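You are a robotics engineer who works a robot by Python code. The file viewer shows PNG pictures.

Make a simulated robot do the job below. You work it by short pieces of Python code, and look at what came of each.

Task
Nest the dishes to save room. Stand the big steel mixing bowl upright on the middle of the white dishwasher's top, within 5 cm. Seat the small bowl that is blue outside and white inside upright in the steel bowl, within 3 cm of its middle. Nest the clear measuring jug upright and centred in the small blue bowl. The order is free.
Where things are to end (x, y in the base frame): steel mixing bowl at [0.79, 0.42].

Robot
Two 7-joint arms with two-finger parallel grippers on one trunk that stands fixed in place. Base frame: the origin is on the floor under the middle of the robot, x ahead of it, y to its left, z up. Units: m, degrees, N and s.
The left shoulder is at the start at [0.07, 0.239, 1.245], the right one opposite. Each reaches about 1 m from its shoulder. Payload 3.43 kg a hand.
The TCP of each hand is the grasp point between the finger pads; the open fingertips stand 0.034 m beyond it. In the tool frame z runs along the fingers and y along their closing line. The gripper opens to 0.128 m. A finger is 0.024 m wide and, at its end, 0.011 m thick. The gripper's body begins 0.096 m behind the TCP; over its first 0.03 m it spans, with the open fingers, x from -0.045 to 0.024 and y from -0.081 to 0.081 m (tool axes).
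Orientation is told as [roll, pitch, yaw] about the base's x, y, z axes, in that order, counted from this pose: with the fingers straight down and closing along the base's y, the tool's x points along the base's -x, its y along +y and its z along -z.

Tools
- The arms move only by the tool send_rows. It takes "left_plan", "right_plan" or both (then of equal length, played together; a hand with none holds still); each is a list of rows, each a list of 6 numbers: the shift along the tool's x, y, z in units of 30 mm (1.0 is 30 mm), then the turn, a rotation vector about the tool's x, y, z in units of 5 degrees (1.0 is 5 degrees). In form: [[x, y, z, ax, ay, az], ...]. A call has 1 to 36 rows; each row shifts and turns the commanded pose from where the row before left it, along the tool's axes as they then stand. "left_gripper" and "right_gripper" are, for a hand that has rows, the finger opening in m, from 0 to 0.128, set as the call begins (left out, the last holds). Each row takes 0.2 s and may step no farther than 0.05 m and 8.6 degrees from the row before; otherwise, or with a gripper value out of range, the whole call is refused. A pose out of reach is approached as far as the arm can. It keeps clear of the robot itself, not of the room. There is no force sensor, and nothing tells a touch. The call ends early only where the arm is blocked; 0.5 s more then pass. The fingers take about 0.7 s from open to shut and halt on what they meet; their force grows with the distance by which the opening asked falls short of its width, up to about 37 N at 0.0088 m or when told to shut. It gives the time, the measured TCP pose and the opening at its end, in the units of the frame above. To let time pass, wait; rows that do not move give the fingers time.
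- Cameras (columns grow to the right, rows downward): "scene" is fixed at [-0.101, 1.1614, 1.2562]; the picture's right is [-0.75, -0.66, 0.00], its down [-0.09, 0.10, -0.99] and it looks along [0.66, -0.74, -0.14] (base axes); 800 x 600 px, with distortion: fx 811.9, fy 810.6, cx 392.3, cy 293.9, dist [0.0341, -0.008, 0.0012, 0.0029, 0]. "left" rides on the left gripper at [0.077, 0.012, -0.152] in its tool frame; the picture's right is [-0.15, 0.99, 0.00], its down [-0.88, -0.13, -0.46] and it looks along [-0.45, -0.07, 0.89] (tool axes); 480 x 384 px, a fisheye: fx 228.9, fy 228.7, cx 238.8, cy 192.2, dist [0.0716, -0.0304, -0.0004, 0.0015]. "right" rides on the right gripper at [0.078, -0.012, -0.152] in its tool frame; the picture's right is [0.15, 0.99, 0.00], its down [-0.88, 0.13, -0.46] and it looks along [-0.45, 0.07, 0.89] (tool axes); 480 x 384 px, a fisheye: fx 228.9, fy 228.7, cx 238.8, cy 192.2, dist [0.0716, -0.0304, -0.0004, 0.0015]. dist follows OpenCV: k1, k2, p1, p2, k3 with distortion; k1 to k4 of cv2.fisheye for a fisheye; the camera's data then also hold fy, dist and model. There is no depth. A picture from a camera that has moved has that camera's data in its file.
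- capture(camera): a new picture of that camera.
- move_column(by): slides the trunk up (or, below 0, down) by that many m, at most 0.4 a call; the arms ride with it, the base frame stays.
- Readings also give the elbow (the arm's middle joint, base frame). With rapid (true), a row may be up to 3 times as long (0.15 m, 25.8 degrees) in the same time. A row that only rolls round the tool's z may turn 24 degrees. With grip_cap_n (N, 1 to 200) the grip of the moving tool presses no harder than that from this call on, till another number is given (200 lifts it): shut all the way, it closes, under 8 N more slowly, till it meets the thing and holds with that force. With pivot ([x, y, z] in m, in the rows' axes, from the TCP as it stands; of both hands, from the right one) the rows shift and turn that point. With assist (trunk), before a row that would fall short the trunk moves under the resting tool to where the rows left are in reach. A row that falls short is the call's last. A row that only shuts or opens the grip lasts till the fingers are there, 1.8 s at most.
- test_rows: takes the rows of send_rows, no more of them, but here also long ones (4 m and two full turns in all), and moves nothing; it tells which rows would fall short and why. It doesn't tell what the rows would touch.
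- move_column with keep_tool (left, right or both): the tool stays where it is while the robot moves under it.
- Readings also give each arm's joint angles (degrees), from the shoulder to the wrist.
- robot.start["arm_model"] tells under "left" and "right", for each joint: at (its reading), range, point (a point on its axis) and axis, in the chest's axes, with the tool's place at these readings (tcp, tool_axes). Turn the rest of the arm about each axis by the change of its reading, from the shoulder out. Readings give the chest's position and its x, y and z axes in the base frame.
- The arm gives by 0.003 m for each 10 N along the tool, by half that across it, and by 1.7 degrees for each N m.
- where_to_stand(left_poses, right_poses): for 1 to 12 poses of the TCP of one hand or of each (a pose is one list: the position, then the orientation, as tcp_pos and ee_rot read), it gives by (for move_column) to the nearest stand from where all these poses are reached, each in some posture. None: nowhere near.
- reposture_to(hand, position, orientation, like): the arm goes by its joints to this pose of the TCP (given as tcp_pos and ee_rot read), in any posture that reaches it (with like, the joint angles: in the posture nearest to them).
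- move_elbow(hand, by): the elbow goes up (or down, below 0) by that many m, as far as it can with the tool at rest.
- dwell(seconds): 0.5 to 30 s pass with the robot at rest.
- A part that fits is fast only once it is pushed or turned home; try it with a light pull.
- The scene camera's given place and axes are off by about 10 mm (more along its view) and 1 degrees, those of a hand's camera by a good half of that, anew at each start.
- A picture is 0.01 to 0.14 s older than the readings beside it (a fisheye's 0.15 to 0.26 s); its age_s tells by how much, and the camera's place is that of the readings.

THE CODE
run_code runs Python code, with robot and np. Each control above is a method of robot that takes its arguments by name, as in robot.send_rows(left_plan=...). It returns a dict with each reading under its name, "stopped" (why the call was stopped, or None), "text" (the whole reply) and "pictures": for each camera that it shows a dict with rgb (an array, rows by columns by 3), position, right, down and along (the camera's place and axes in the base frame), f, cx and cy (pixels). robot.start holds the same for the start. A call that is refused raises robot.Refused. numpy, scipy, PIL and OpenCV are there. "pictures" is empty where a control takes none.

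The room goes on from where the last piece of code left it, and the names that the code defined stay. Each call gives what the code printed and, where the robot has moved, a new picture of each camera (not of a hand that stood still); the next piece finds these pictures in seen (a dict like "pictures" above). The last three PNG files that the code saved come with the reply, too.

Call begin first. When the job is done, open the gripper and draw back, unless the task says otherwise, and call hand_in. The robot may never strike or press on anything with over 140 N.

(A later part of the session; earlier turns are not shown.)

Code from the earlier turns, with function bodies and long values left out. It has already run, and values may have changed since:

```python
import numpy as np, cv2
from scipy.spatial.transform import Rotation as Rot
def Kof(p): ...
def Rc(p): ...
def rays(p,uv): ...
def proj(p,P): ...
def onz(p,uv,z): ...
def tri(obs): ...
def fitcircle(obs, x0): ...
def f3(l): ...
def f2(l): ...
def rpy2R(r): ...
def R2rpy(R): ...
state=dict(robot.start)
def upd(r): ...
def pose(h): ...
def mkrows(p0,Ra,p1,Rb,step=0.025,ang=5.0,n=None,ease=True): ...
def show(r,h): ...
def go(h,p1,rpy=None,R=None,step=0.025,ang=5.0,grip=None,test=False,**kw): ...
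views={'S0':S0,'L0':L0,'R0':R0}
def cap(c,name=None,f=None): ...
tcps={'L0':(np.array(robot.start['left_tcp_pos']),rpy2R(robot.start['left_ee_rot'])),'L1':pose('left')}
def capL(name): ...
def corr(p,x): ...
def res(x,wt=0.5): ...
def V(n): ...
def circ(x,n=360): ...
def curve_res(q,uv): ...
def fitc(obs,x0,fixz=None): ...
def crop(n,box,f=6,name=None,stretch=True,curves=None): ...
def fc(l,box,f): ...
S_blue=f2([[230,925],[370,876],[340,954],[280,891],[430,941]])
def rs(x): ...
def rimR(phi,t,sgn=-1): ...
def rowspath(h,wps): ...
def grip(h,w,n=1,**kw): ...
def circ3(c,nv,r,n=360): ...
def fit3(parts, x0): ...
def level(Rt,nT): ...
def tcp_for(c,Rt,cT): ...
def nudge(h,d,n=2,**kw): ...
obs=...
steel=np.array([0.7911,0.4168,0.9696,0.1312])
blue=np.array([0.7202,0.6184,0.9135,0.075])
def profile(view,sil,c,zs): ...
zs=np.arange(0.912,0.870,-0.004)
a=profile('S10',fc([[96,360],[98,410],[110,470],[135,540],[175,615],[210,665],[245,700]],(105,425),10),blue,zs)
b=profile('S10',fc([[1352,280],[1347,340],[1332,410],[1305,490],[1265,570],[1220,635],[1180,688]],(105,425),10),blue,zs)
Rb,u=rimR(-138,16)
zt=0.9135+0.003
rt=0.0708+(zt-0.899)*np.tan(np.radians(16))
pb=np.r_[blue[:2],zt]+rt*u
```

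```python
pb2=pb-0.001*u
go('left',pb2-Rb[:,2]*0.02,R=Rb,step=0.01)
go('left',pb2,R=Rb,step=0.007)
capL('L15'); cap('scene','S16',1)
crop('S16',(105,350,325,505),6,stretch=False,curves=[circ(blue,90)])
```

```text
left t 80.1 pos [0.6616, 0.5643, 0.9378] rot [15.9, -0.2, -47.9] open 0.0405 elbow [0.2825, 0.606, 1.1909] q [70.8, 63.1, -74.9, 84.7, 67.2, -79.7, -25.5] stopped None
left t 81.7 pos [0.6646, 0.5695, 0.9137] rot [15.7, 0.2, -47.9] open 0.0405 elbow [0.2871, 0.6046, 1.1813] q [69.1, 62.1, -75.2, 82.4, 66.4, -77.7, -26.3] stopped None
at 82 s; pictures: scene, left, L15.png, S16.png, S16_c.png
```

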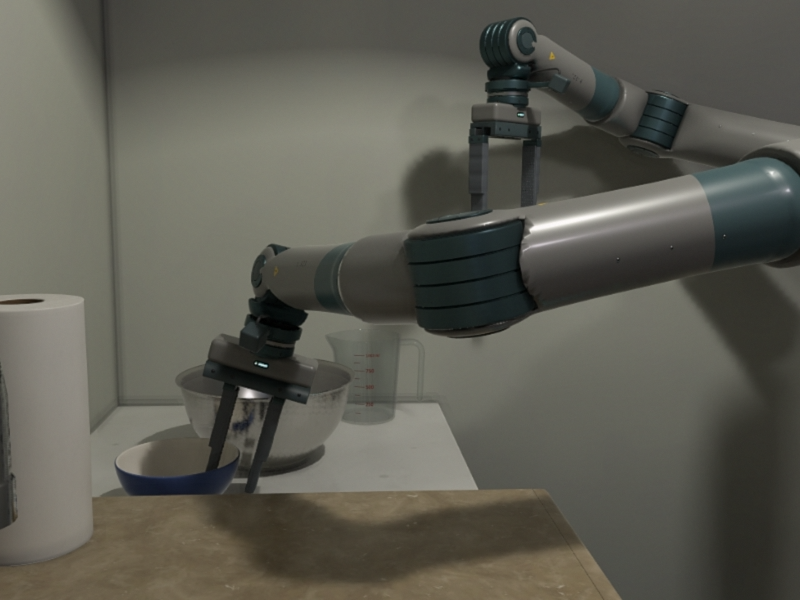

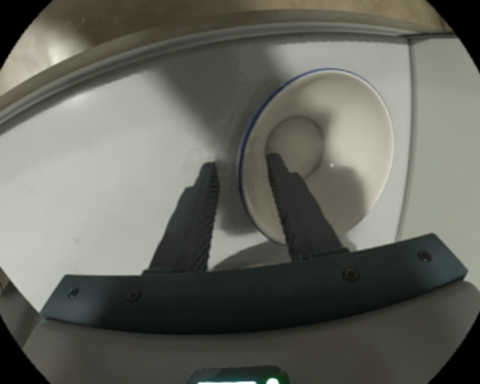

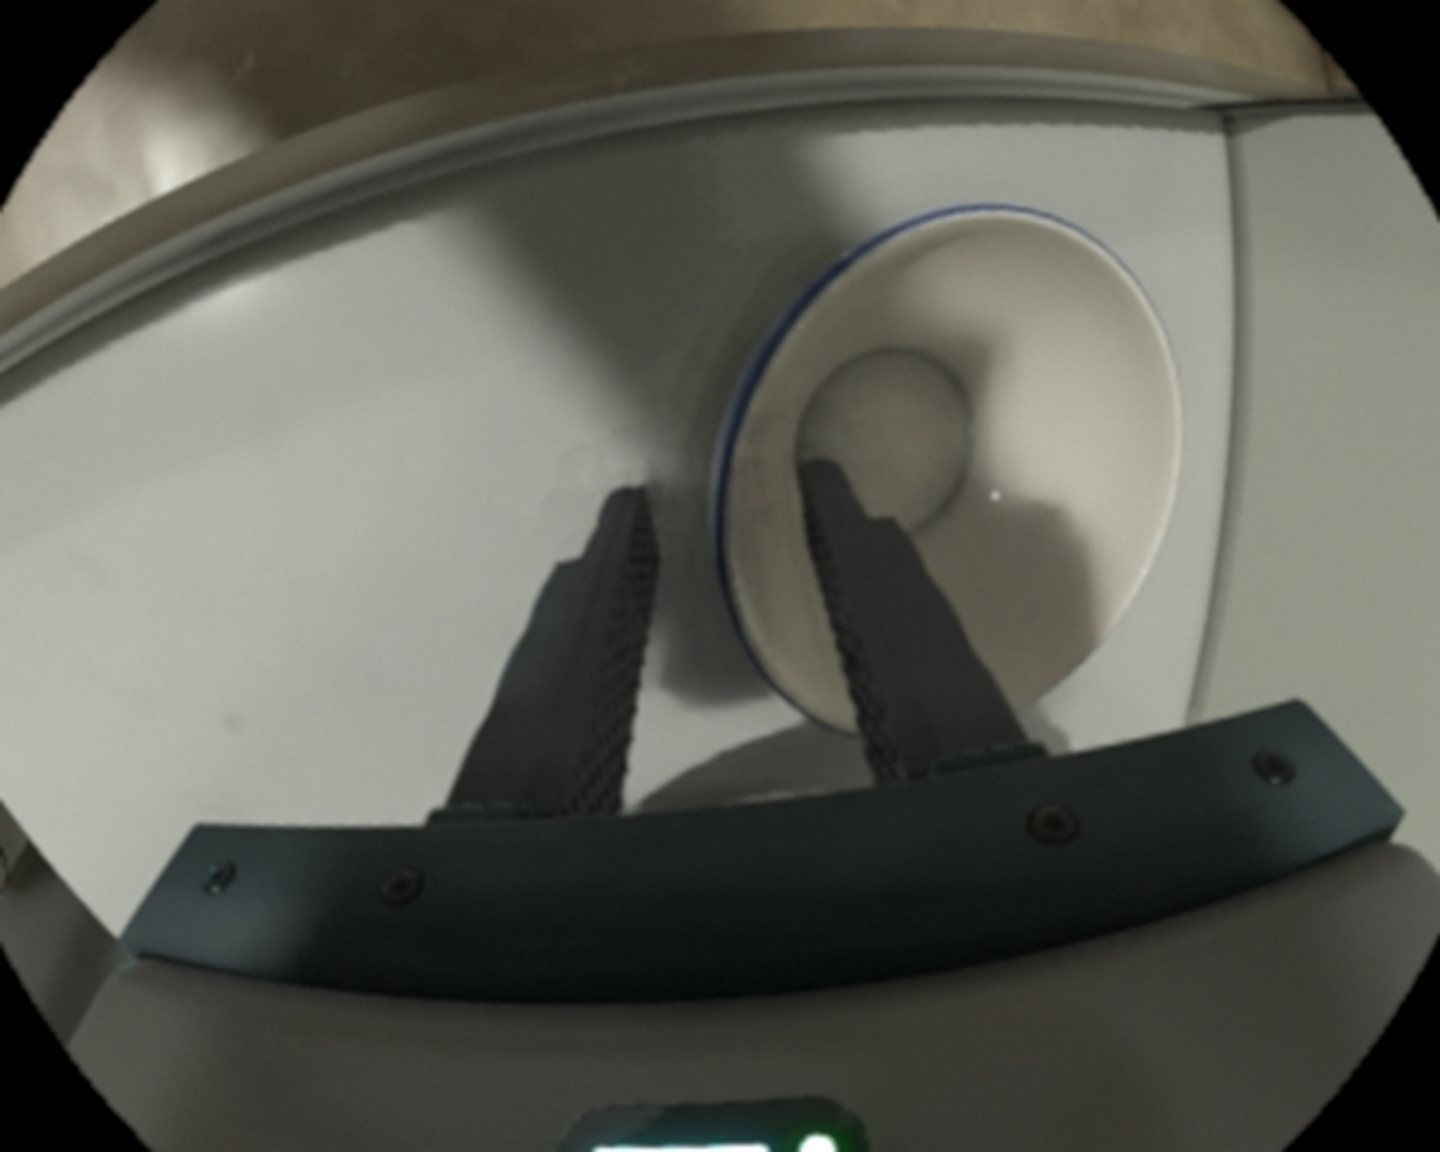

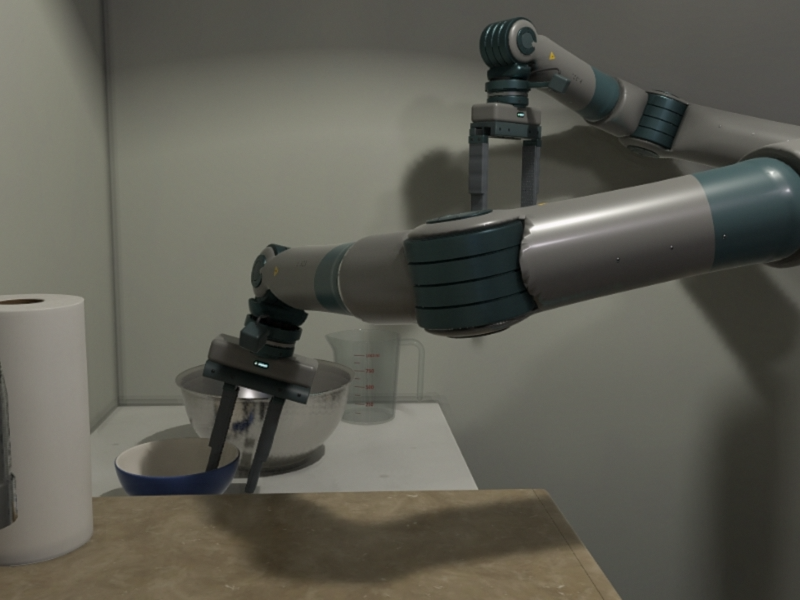

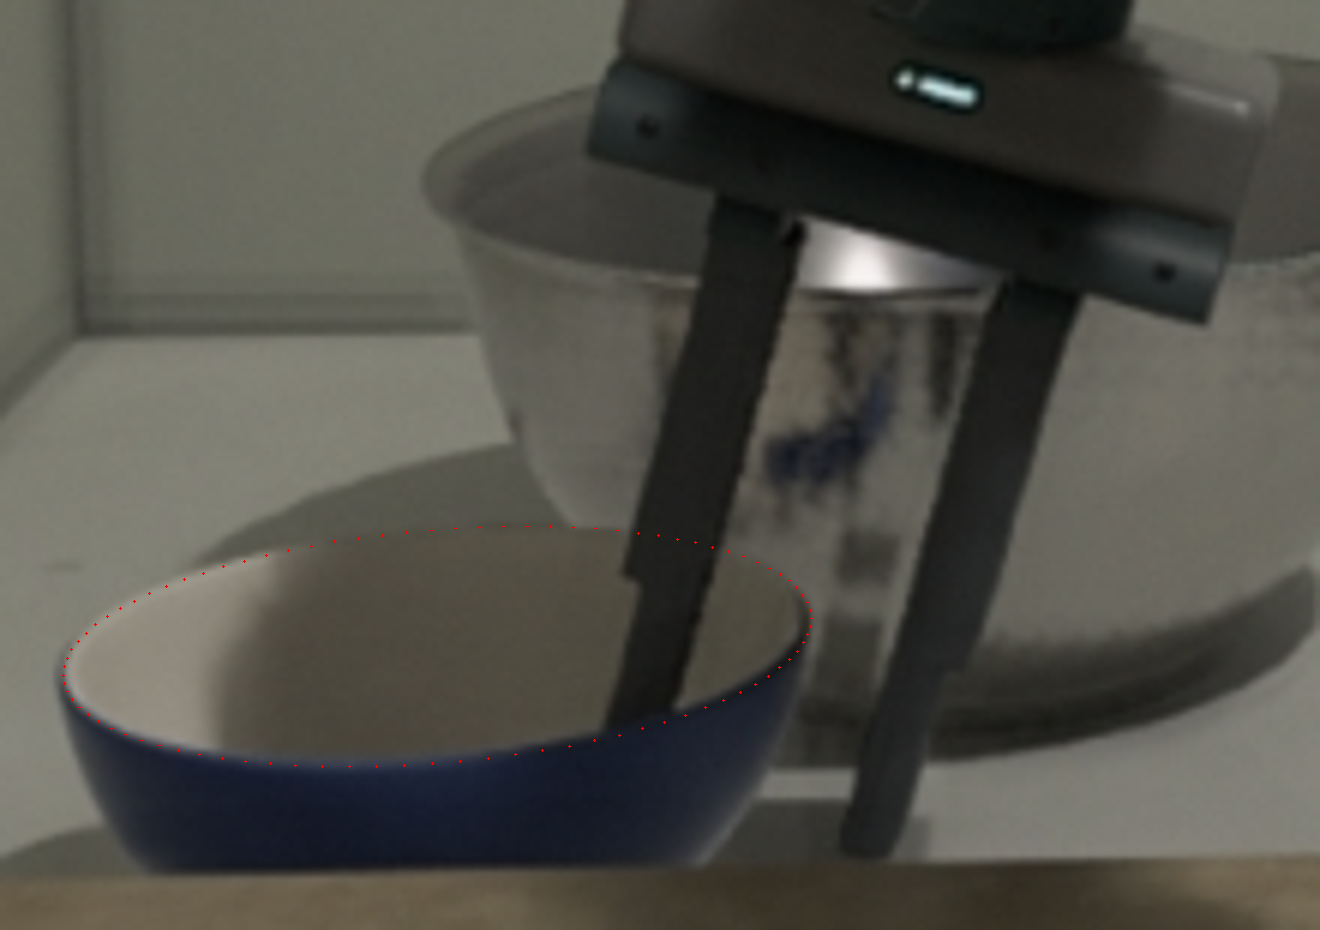

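```python
grip('left',0.017); grip('left',0.0,grip_cap_n=30); upd(robot.dwell(seconds=0.5))
pgrip=pose('left')
go('left',pose('left')[0]+[0,0.002,0.015],step=0.005)
go('left',pose('left')[0]+[0,0.014,0.02],step=0.005)
capL('L16'); cap('scene','S17',1); print(state['left_opening'])
crop('S17',(85,330,305,505),6,stretch=False)
```

```text
left t 82.9 pos [0.6646, 0.5701, 0.9145] rot [16.0, 0.3, -47.9] open 0.0176 elbow [0.2858, 0.6057, 1.1812] q [69.0, 62.2, -75.3, 82.6, 66.1, -77.5, -26.0] stopped None
left t 83.8 pos [0.6647, 0.5679, 0.9158] rot [16.9, 0.4, -47.9] open 0.0125 elbow [0.2834, 0.6032, 1.1829] q [68.9, 62.4, -75.3, 83.3, 65.3, -77.3, -25.3] stopped None
left t 85.9 pos [0.6634, 0.5719, 0.9287] rot [15.7, 0.3, -47.8] open 0.0113 elbow [0.2833, 0.6052, 1.1858] q [70.0, 62.6, -74.6, 82.9, 66.9, -79.2, -26.7] stopped None
left t 87.7 pos [0.664, 0.5847, 0.9491] rot [16.3, 0.3, -47.9] open 0.0113 elbow [0.2819, 0.6108, 1.2002] q [72.9, 63.7, -75.9, 82.5, 68.1, -79.9, -28.3] stopped None
0.0113
at 88 s; pictures: scene, left, L16.png, S17.png, S17_c.png
```

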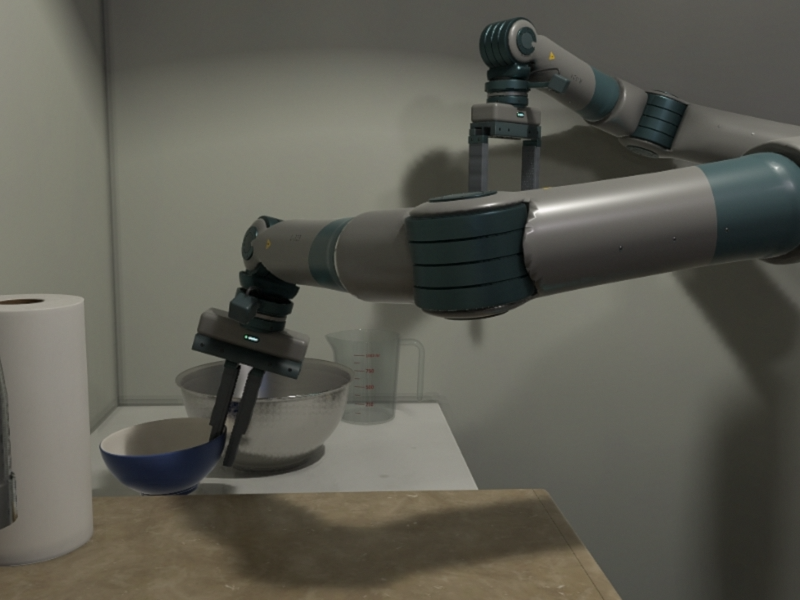

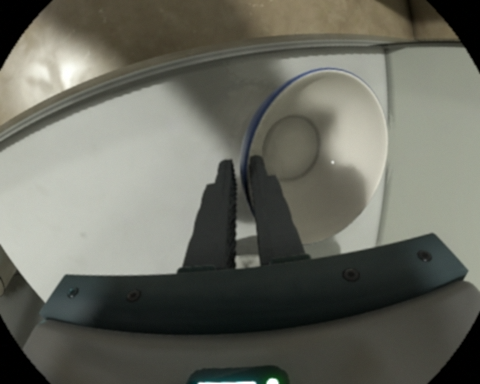

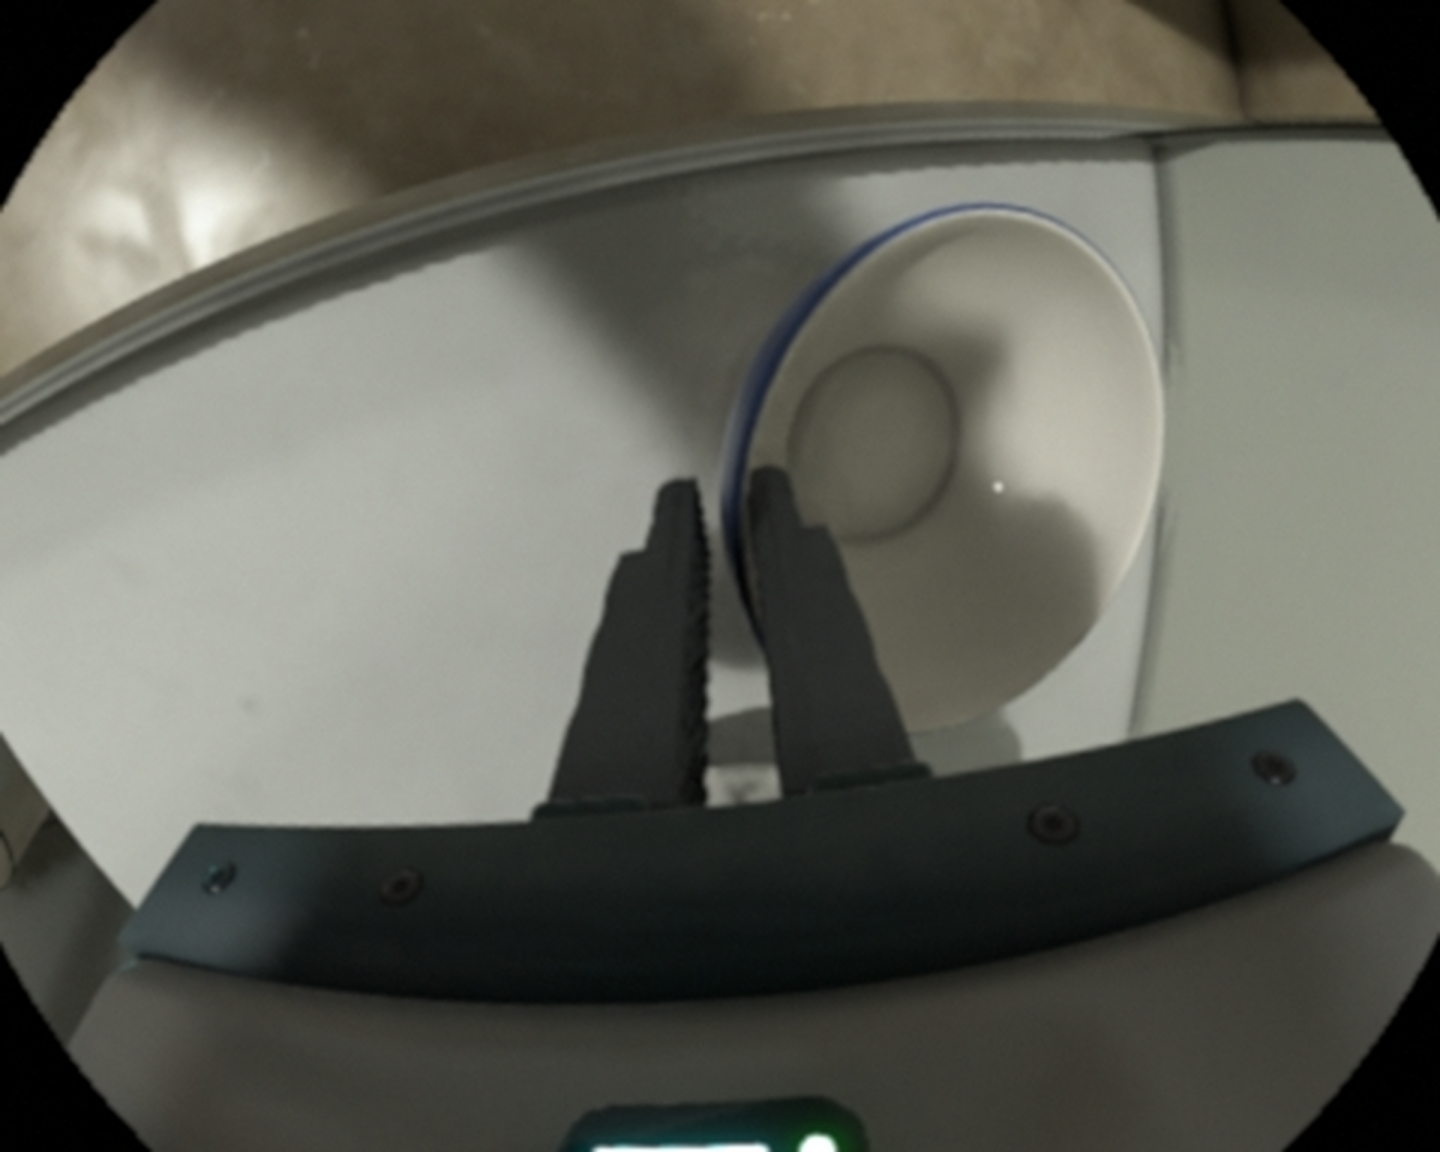

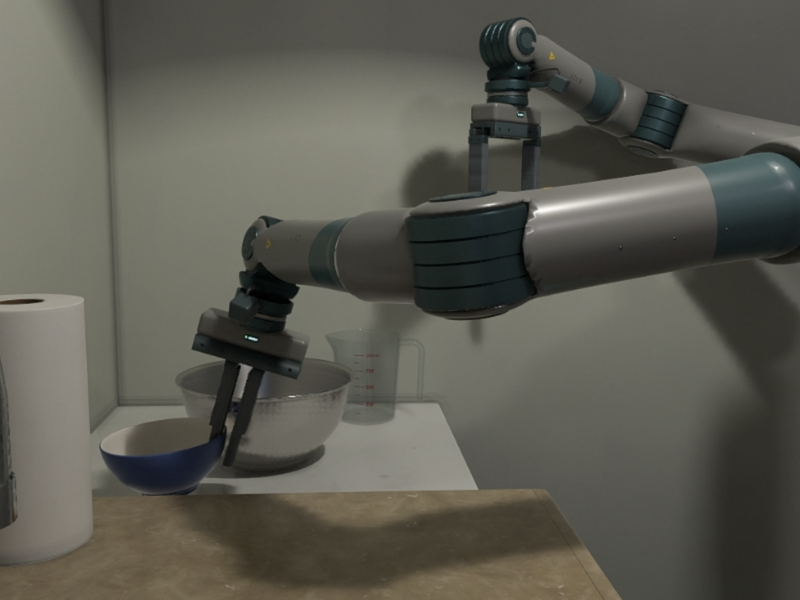

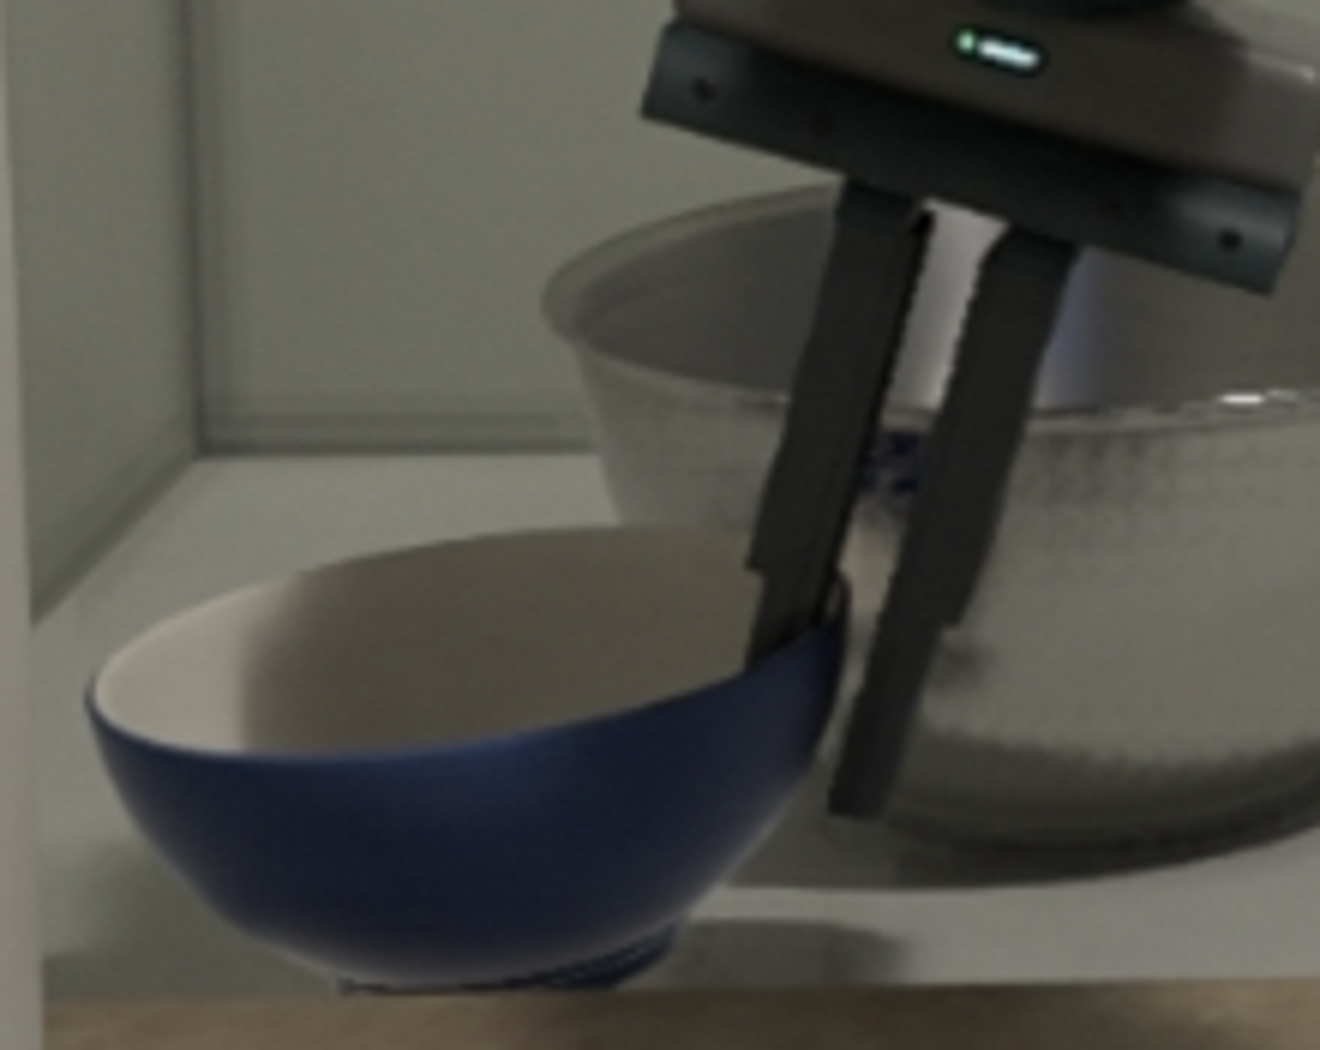

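```python
c,nv=fit3([('S17',fc([[86,700],[846,595],[620,524],[330,760],[250,583],[600,715],[160,748],[420,546]],(85,330),6),0.075,0),
           ('L16',f3([[1165,420],[985,203],[1105,252],[1100,615],[1000,708],[870,245],[790,330],[738,470]]),0.075,0),
           ('L16',f3([[958,430],[882,345],[788,450],[870,541],[935,502],[815,377]]),0.0342,-0.0575)],[0.72,0.635,0.94,0.06,0.06])
pp,RR=tcps['L16']; cB=RR.T@(c-pp); nB=RR.T@nv; print(cB,nB)
Rbl=level(RR,nB); print(R2rpy(Rbl))
# steel inner profile, height above the dishwasher top -> radius (outer less 3 mm)
hh=np.array([0.010,0.02,0.03,0.04,0.05,0.06,0.07,0.08,0.09,0.10,0.11,0.116,0.123]); rr_=np.array([0.069,0.0807,0.0899,0.0975,0.104,0.1098,0.1142,0.117,0.1197,0.1216,0.1236,0.125,0.130])-0.003
for tilt,off in ((None,0),(None,0.005),(17,0),(17,0.005)):
    Rt=Rbl if tilt is None else rimR(-138,tilt)[0]
    p=tcp_for(np.r_[steel[:2],0.9135+0.002]-off*u,Rt,cB)
    for op in (0.0113,0.020):
        out=[]
        for zt_,th in ((0.034,0.011),(0.0,0.011),(-0.002,0.017),(-0.03,0.019),(-0.055,0.018),(-0.07,0.018)):
            q=p+Rt@np.array([0.012,-op/2-th,zt_]); h=q[2]-0.846
            out.append((round(h,3),round(np.interp(h,hh,rr_)-np.hypot(*(q[:2]-steel[:2])),4)))
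        print(tilt,off,op,[(float(a),float(b)) for a,b in out])
    q=p+Rt@np.array([0,-0.081,-0.096]); print('  body corner',q[2].round(3),np.hypot(*(q[:2]-steel[:2])).round(3))
```

```text
centre [0.7233 0.6364 0.9441] normal [0.0528 0.0559 0.997 ] tilt 4.4 res [-0.6  0.2  0.2 -0.5 -0.6  0.6 -0.5  0.4 -0.7  0.6 -0.5 -0.2 -0.5  0.6
 -0.3 -0.5  0.5  0.4 -0.3  0.3  0.1 -0.8]
[-0.00153019  0.07414127  0.02677823] [ 0.01130749  0.35343793 -0.93538963]
[ 20.69912324   0.64788514 -47.86359344]
None 0 0.0113 [(0.031, 0.004), (0.063, 0.0126), (0.062, 0.0062), (0.088, 0.0028), (0.112, -0.0001), (0.126, 0.0007)]
None 0 0.02 [(0.029, -0.0013), (0.061, 0.0079), (0.061, 0.0015), (0.086, -0.0016), (0.11, -0.0045), (0.124, -0.0034)]
  body corner 0.976 0.189
None 0.005 0.0113 [(0.031, 0.0089), (0.063, 0.0175), (0.062, 0.0112), (0.088, 0.0078), (0.112, 0.0049), (0.126, 0.0056)]
None 0.005 0.02 [(0.029, 0.0036), (0.061, 0.0128), (0.061, 0.0065), (0.086, 0.0034), (0.11, 0.0004), (0.124, 0.0016)]
  body corner 0.976 0.184
17 0 0.0113 [(0.036, 0.0057), (0.069, 0.015), (0.069, 0.0088), (0.095, 0.0057), (0.119, 0.006), (0.133, 0.0044)]
17 0 0.02 [(0.035, 0.0006), (0.067, 0.0103), (0.067, 0.0041), (0.094, 0.0014), (0.118, 0.001), (0.132, 0.0003)]
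  body corner 0.988 0.184
17 0.005 0.0113 [(0.036, 0.0106), (0.069, 0.0199), (0.069, 0.0137), (0.095, 0.0107), (0.119, 0.011), (0.133, 0.0094)]
17 0.005 0.02 [(0.035, 0.0056), (0.067, 0.0152), (0.067, 0.009), (0.094, 0.0063), (0.118, 0.0059), (0.132, 0.0053)]
  body corner 0.988 0.179
at 88 s; pictures: none, as the robot has not moved
```

```python
Rp=rimR(-138,18.5)[0]; Rp=Rot.from_rotvec(0.5*Rot.from_matrix(Rbl@rimR(-138,20.7)[0].T).as_rotvec()).as_matrix()@Rp
print(R2rpy(Rp),Rp@nB)
tb=steel[:2]-0.010*u[:2]
go('left',tcp_for([c[0],c[1],1.075],Rp,cB),R=Rp,step=0.012)
go('left',tcp_for([tb[0],tb[1],1.075],Rp,cB),R=Rp,step=0.015)
go('left',tcp_for([tb[0],tb[1],0.975],Rp,cB),R=Rp,step=0.012)
capL('L17'); cap('scene','S18',1); print(state['left_opening'])
pp,RR=pose('left'); c=pp+RR@cB; print(c,tb)
crop('L17',(120,0,480,288),4,stretch=False,curves=[circ(steel,120),circ3(c,RR@nB,0.075,90)])
crop('S18',(160,300,400,480),6,stretch=False,curves=[circ(steel,120),circ3(c,RR@nB,0.075,90)])
```

```text
[ 18.49936882   0.32394231 -47.93179657] [0.02470116 0.02991609 0.99924716]
left t 91.3 pos [0.6647, 0.5861, 1.0777] rot [18.1, 0.3, -47.8] open 0.0113 elbow [0.2803, 0.6122, 1.2385] q [82.7, 64.4, -71.0, 85.1, 69.4, -93.2, -30.3] stopped None
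left t 95.3 pos [0.737, 0.3709, 1.0752] rot [18.7, 0.4, -48.2] open 0.0113 elbow [0.4053, 0.509, 1.235] q [86.2, 42.9, -74.9, 84.6, 66.8, -99.4, -11.0] stopped None
left t 97.9 pos [0.7394, 0.3732, 0.978] rot [18.6, 0.4, -47.7] open 0.0113 elbow [0.3966, 0.5093, 1.1838] q [77.8, 43.0, -76.2, 84.2, 61.7, -91.9, -9.0] stopped None
0.0113
[0.79861195 0.42501725 0.97615785] [0.79853145 0.42349131]
at 98 s; pictures: scene, left, S18.png, L17_c.png, S18_c.png
```

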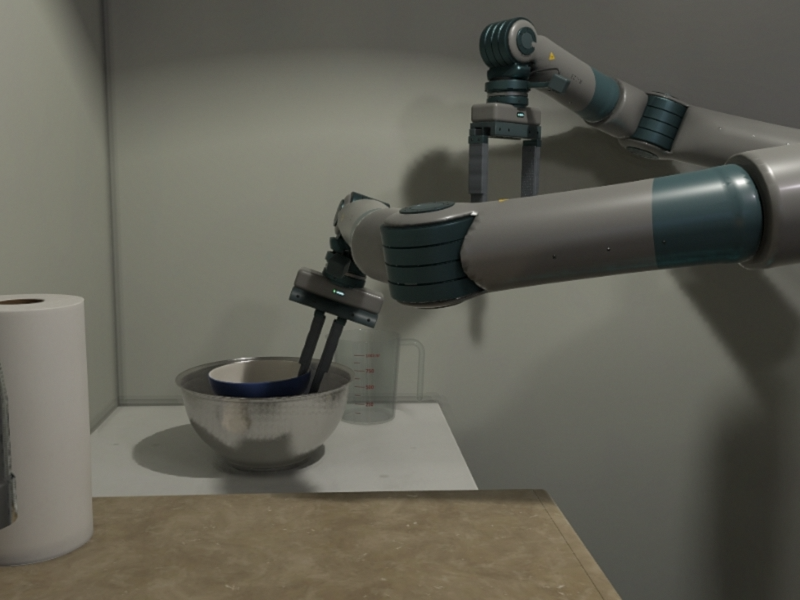

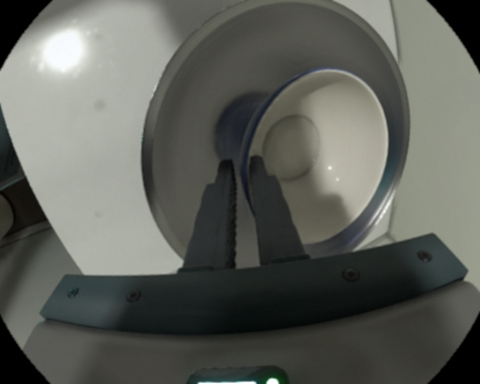

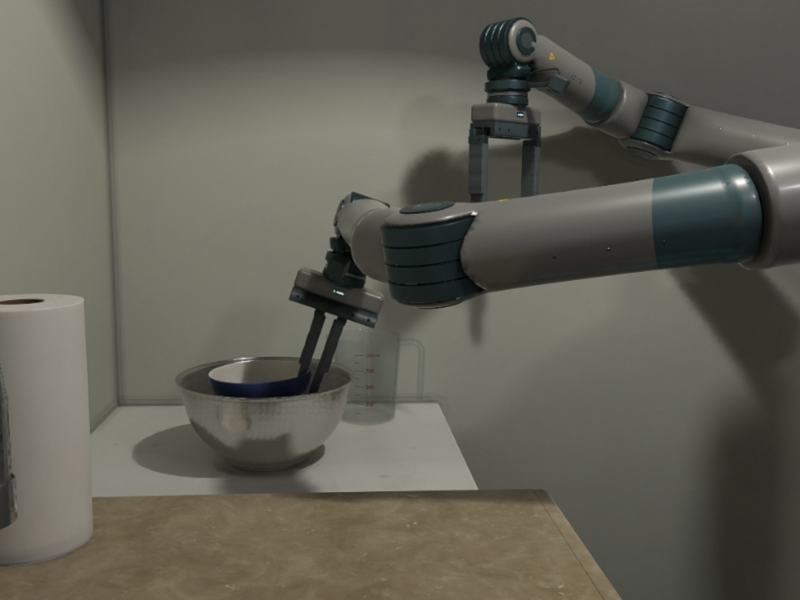

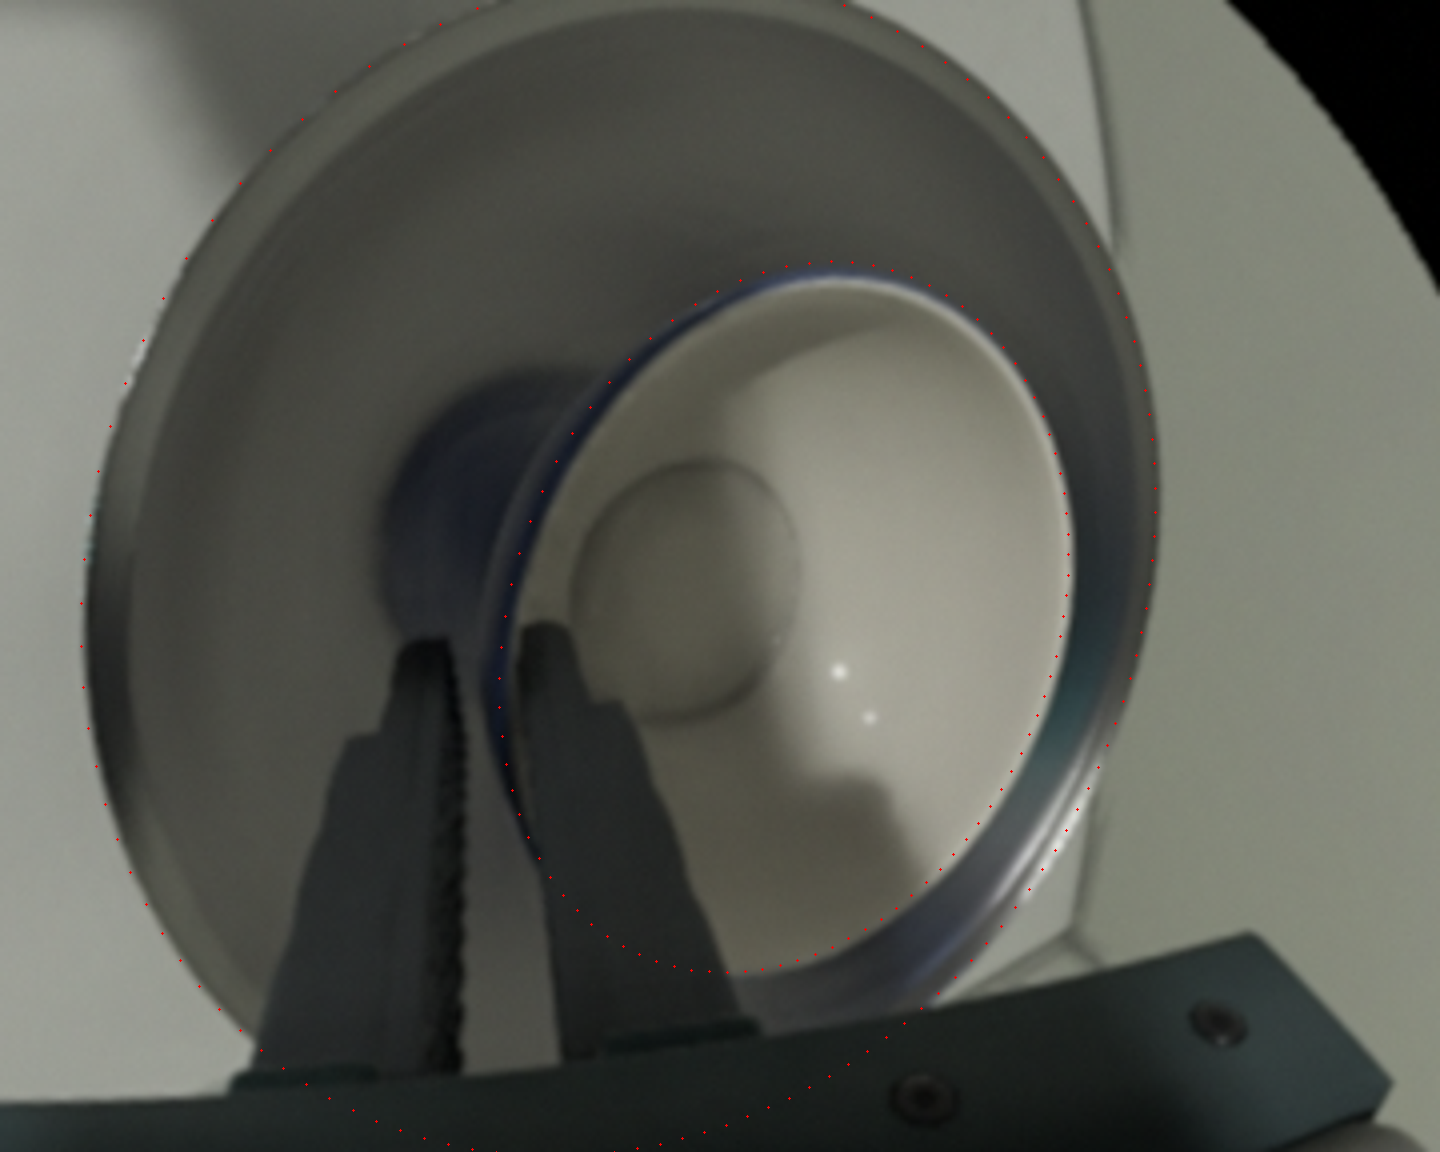

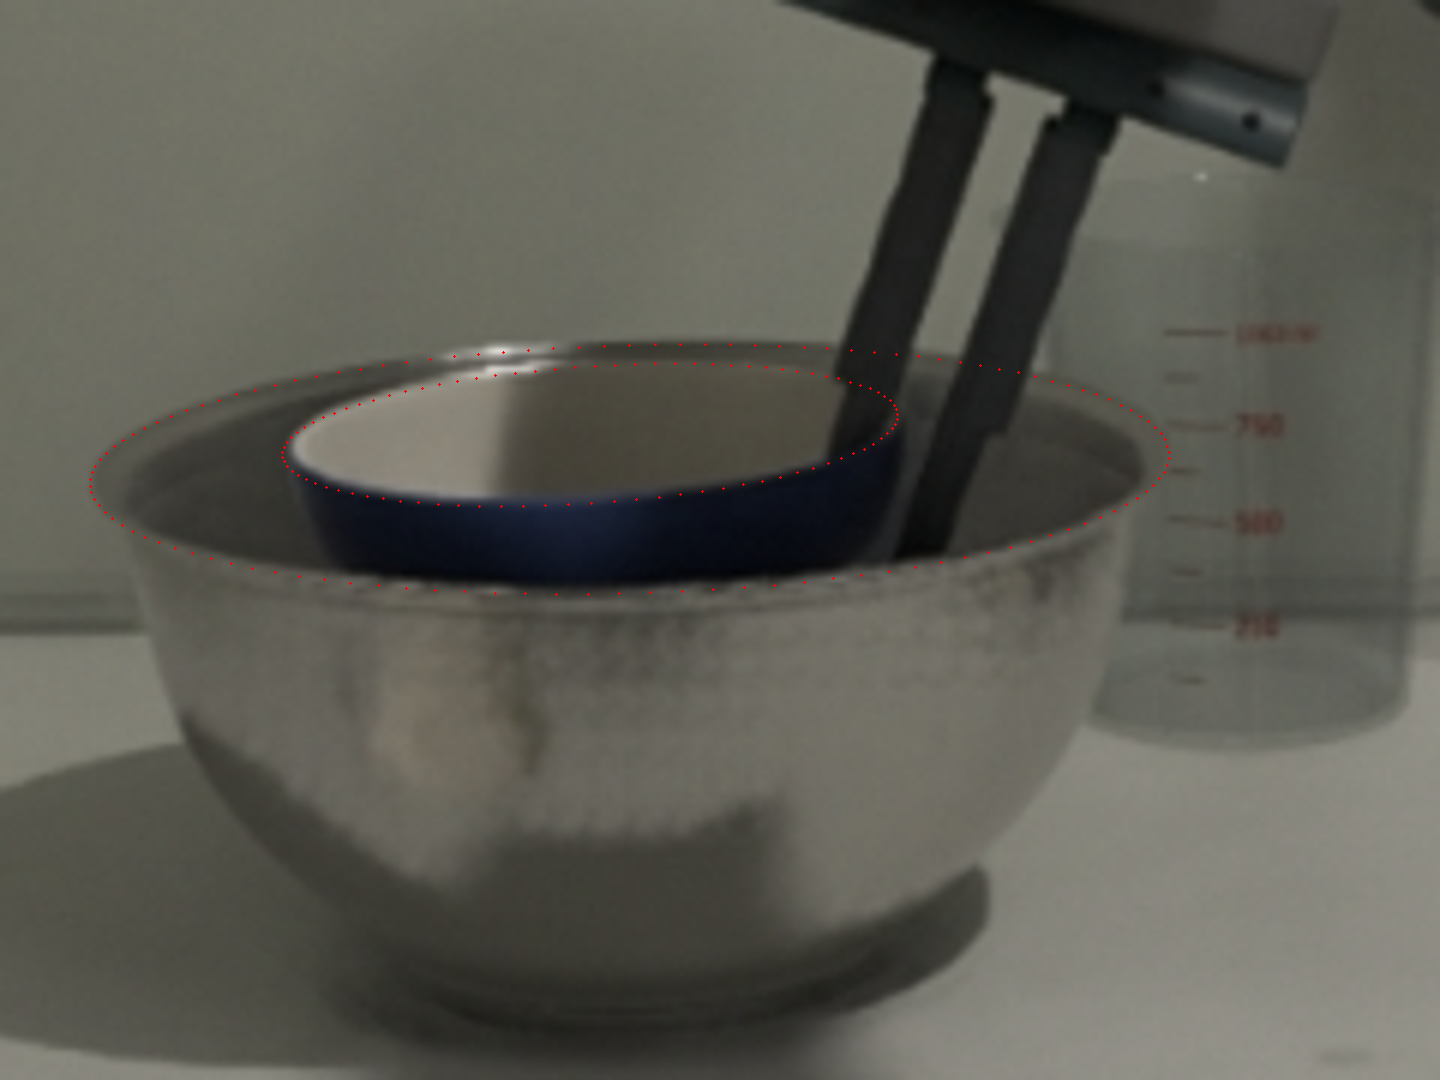

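```python
go('left',tcp_for([tb[0],tb[1],0.928],Rp,cB),R=Rp,step=0.006)
capL('L18'); cap('scene','S19',1); print(state['left_opening'])
pp,RR=pose('left'); c=pp+RR@cB; print(c,tb)
crop('L18',(120,0,480,288),4,stretch=False,curves=[circ(steel,120),circ3(c,RR@nB,0.075,90)])
crop('S19',(160,300,400,480),6,stretch=False,curves=[circ(steel,120),circ3(c,RR@nB,0.075,90)])
```

```text
left t 101.0 pos [0.7385, 0.3709, 0.9302] rot [18.6, 0.4, -47.7] open 0.0113 elbow [0.3957, 0.505, 1.1661] q [74.9, 42.4, -78.3, 82.8, 60.0, -87.4, -8.1] stopped None
0.0113
[0.79771195 0.42291725 0.92845785] [0.79853145 0.42349131]
at 101 s; pictures: scene, left, S19.png, L18_c.png, S19_c.png
```

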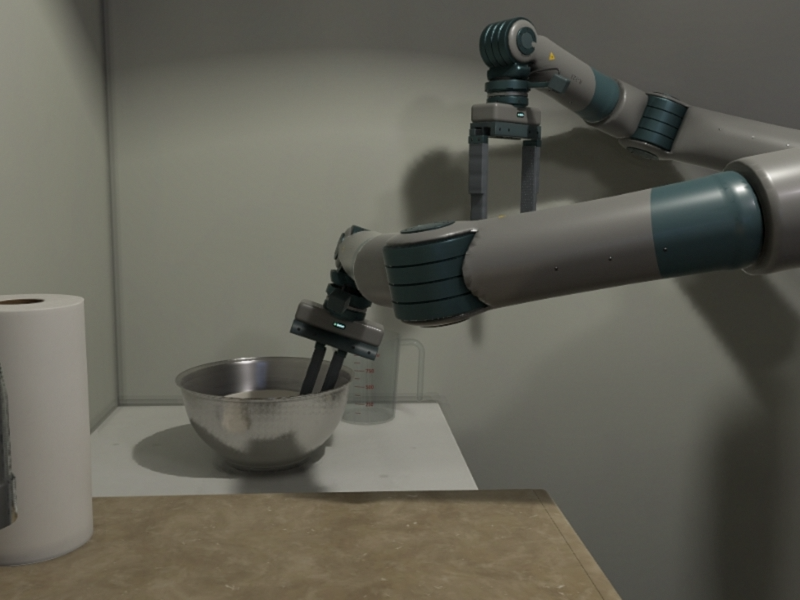

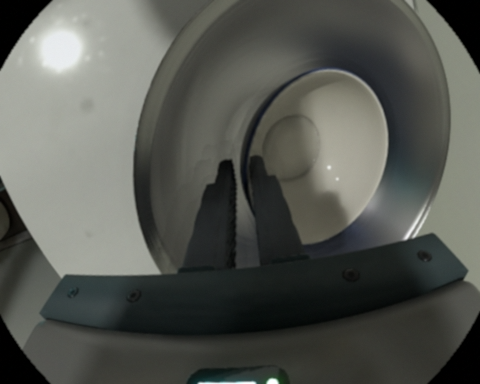

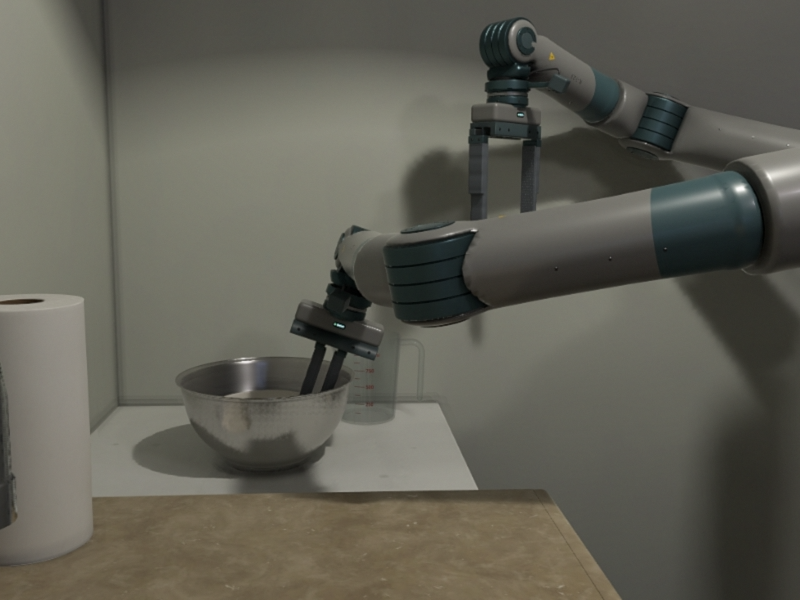

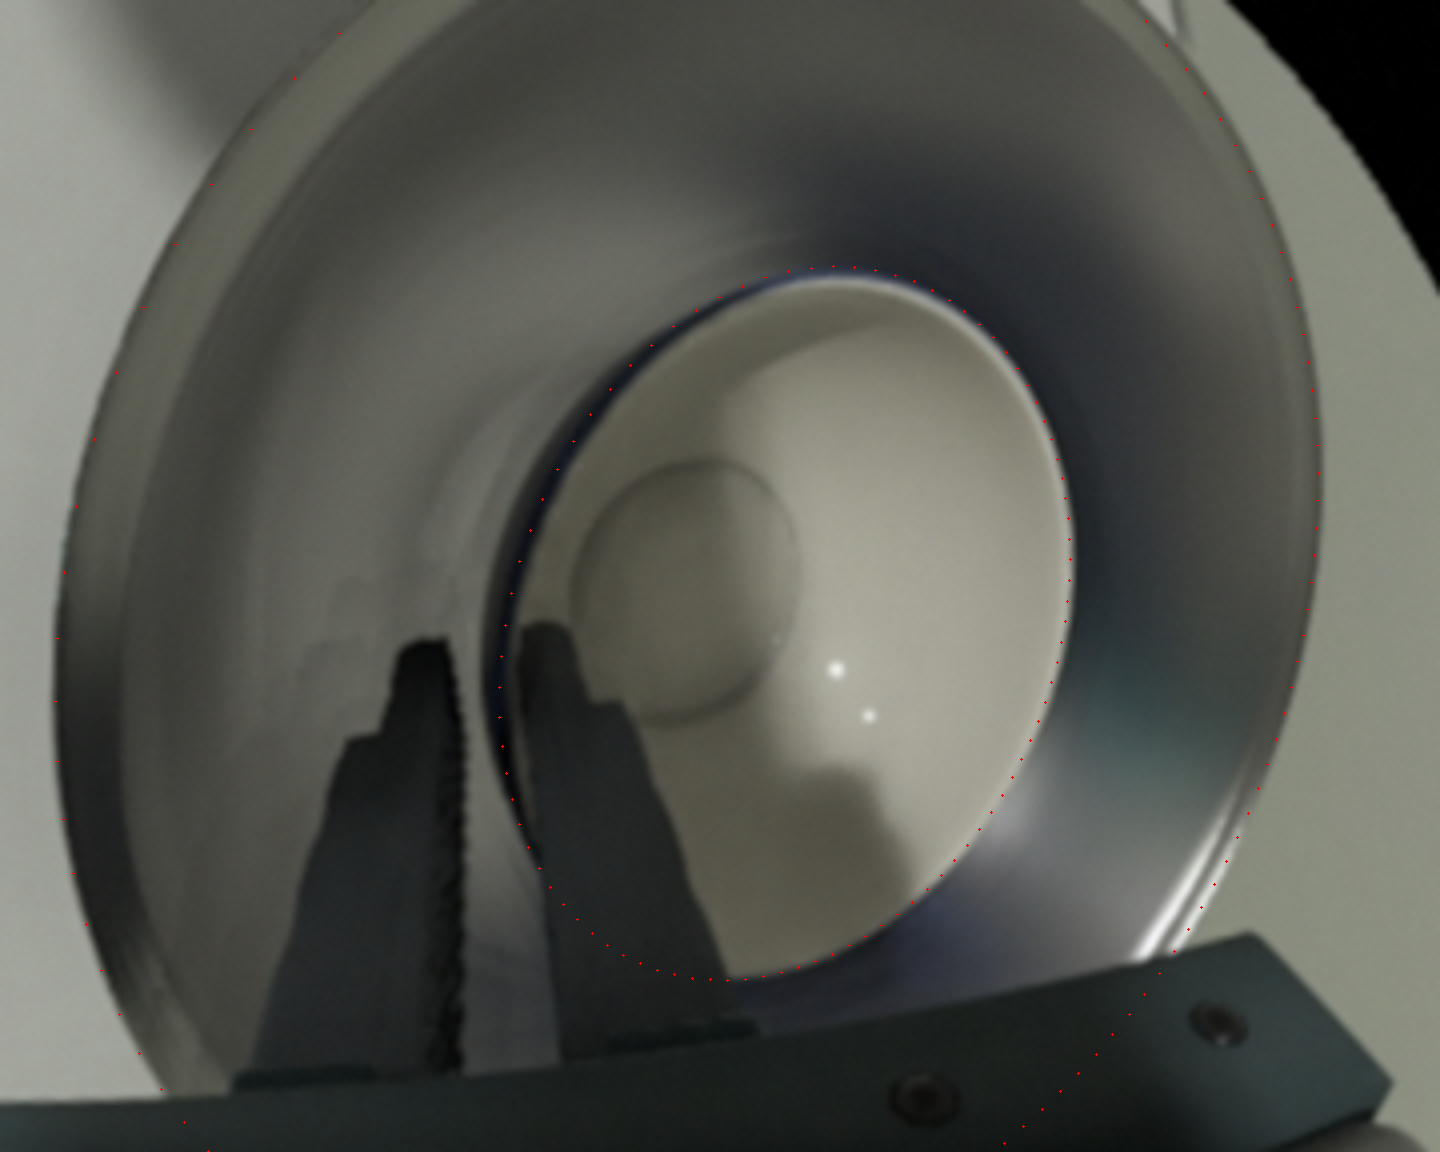

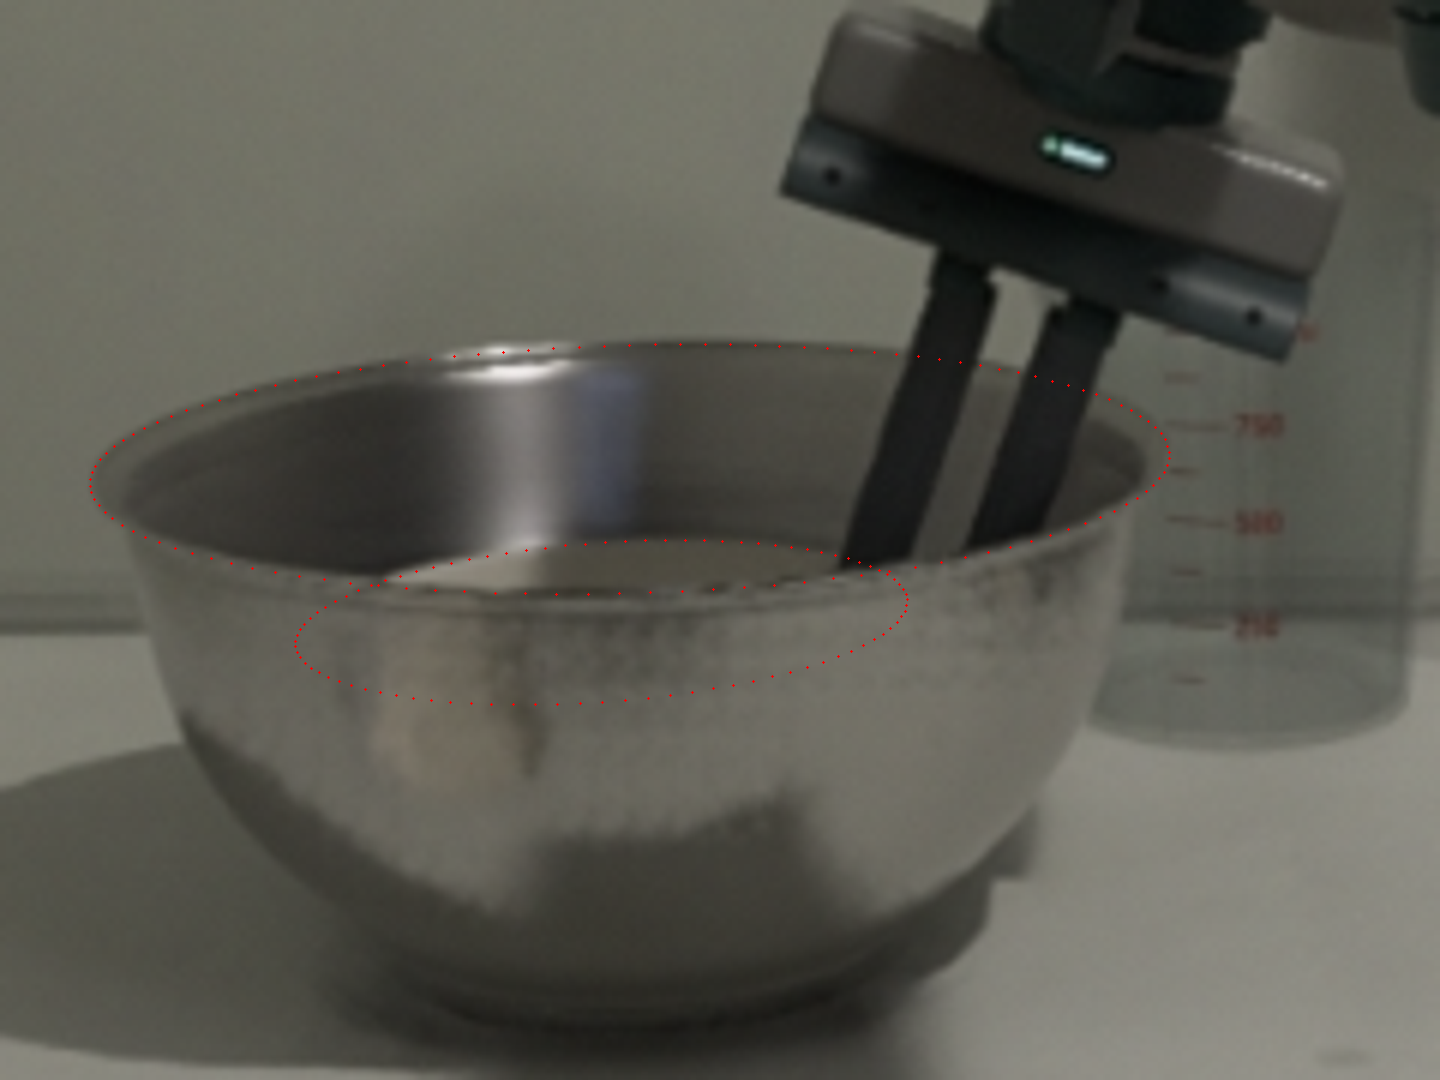

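```python
ref=views['L18']['rgb'].astype(float)
def rimcol(im):  # column of the far rim's bright edge, rows 135..150
    g=im[135:150,378:398].astype(float).mean((0,2)); d=-np.diff(g); w=np.clip(d,0,None)**2
    return 378+(w*np.arange(len(w))).sum()/w.sum()
print(rimcol(ref))
for dz in (0.006,0.003,0.003):
    nudge('left',[0,0,-dz],2); upd(robot.dwell(seconds=0.5)); p=cap('left')
    pp,RR=pose('left'); print('  rim centre',(pp+RR@cB).round(4),'far rim col',round(rimcol(p['rgb']),2))
capL('L19'); cap('scene','S20',1)
pp,RR=pose('left'); c=pp+RR@cB
crop('L19',(120,0,480,288),4,stretch=False,curves=[circ(steel,120),circ3(c,RR@nB,0.075,90)])
crop('S20',(160,300,400,480),6,stretch=False,curves=[circ(steel,120),circ3(c,RR@nB,0.075,90)])
```

```text
387.2397098936754
left t 102.2 pos [0.7388, 0.3716, 0.9249] rot [18.6, 0.4, -47.7] open 0.0113 elbow [0.3948, 0.5045, 1.1636] q [74.5, 42.4, -78.4, 82.7, 59.7, -87.0, -8.0] stopped None
  rim centre [0.7978 0.4232 0.9228] far rim col 387.21
left t 103.5 pos [0.7399, 0.372, 0.9217] rot [18.6, 0.4, -47.7] open 0.0113 elbow [0.3983, 0.505, 1.1604] q [74.2, 42.3, -78.4, 82.4, 59.5, -86.7, -8.0] stopped None
  rim centre [0.7992 0.4239 0.9199] far rim col 387.2
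left t 104.9 pos [0.7385, 0.3711, 0.9209] rot [18.8, 0.5, -47.9] open 0.0113 elbow [0.3974, 0.5045, 1.1602] q [74.0, 42.3, -78.5, 82.5, 59.4, -86.5, -8.3] stopped None
  rim centre [0.7984 0.4227 0.9194] far rim col 387.51
at 106 s; pictures: scene, left, S20.png, L19_c.png, S20_c.png
```

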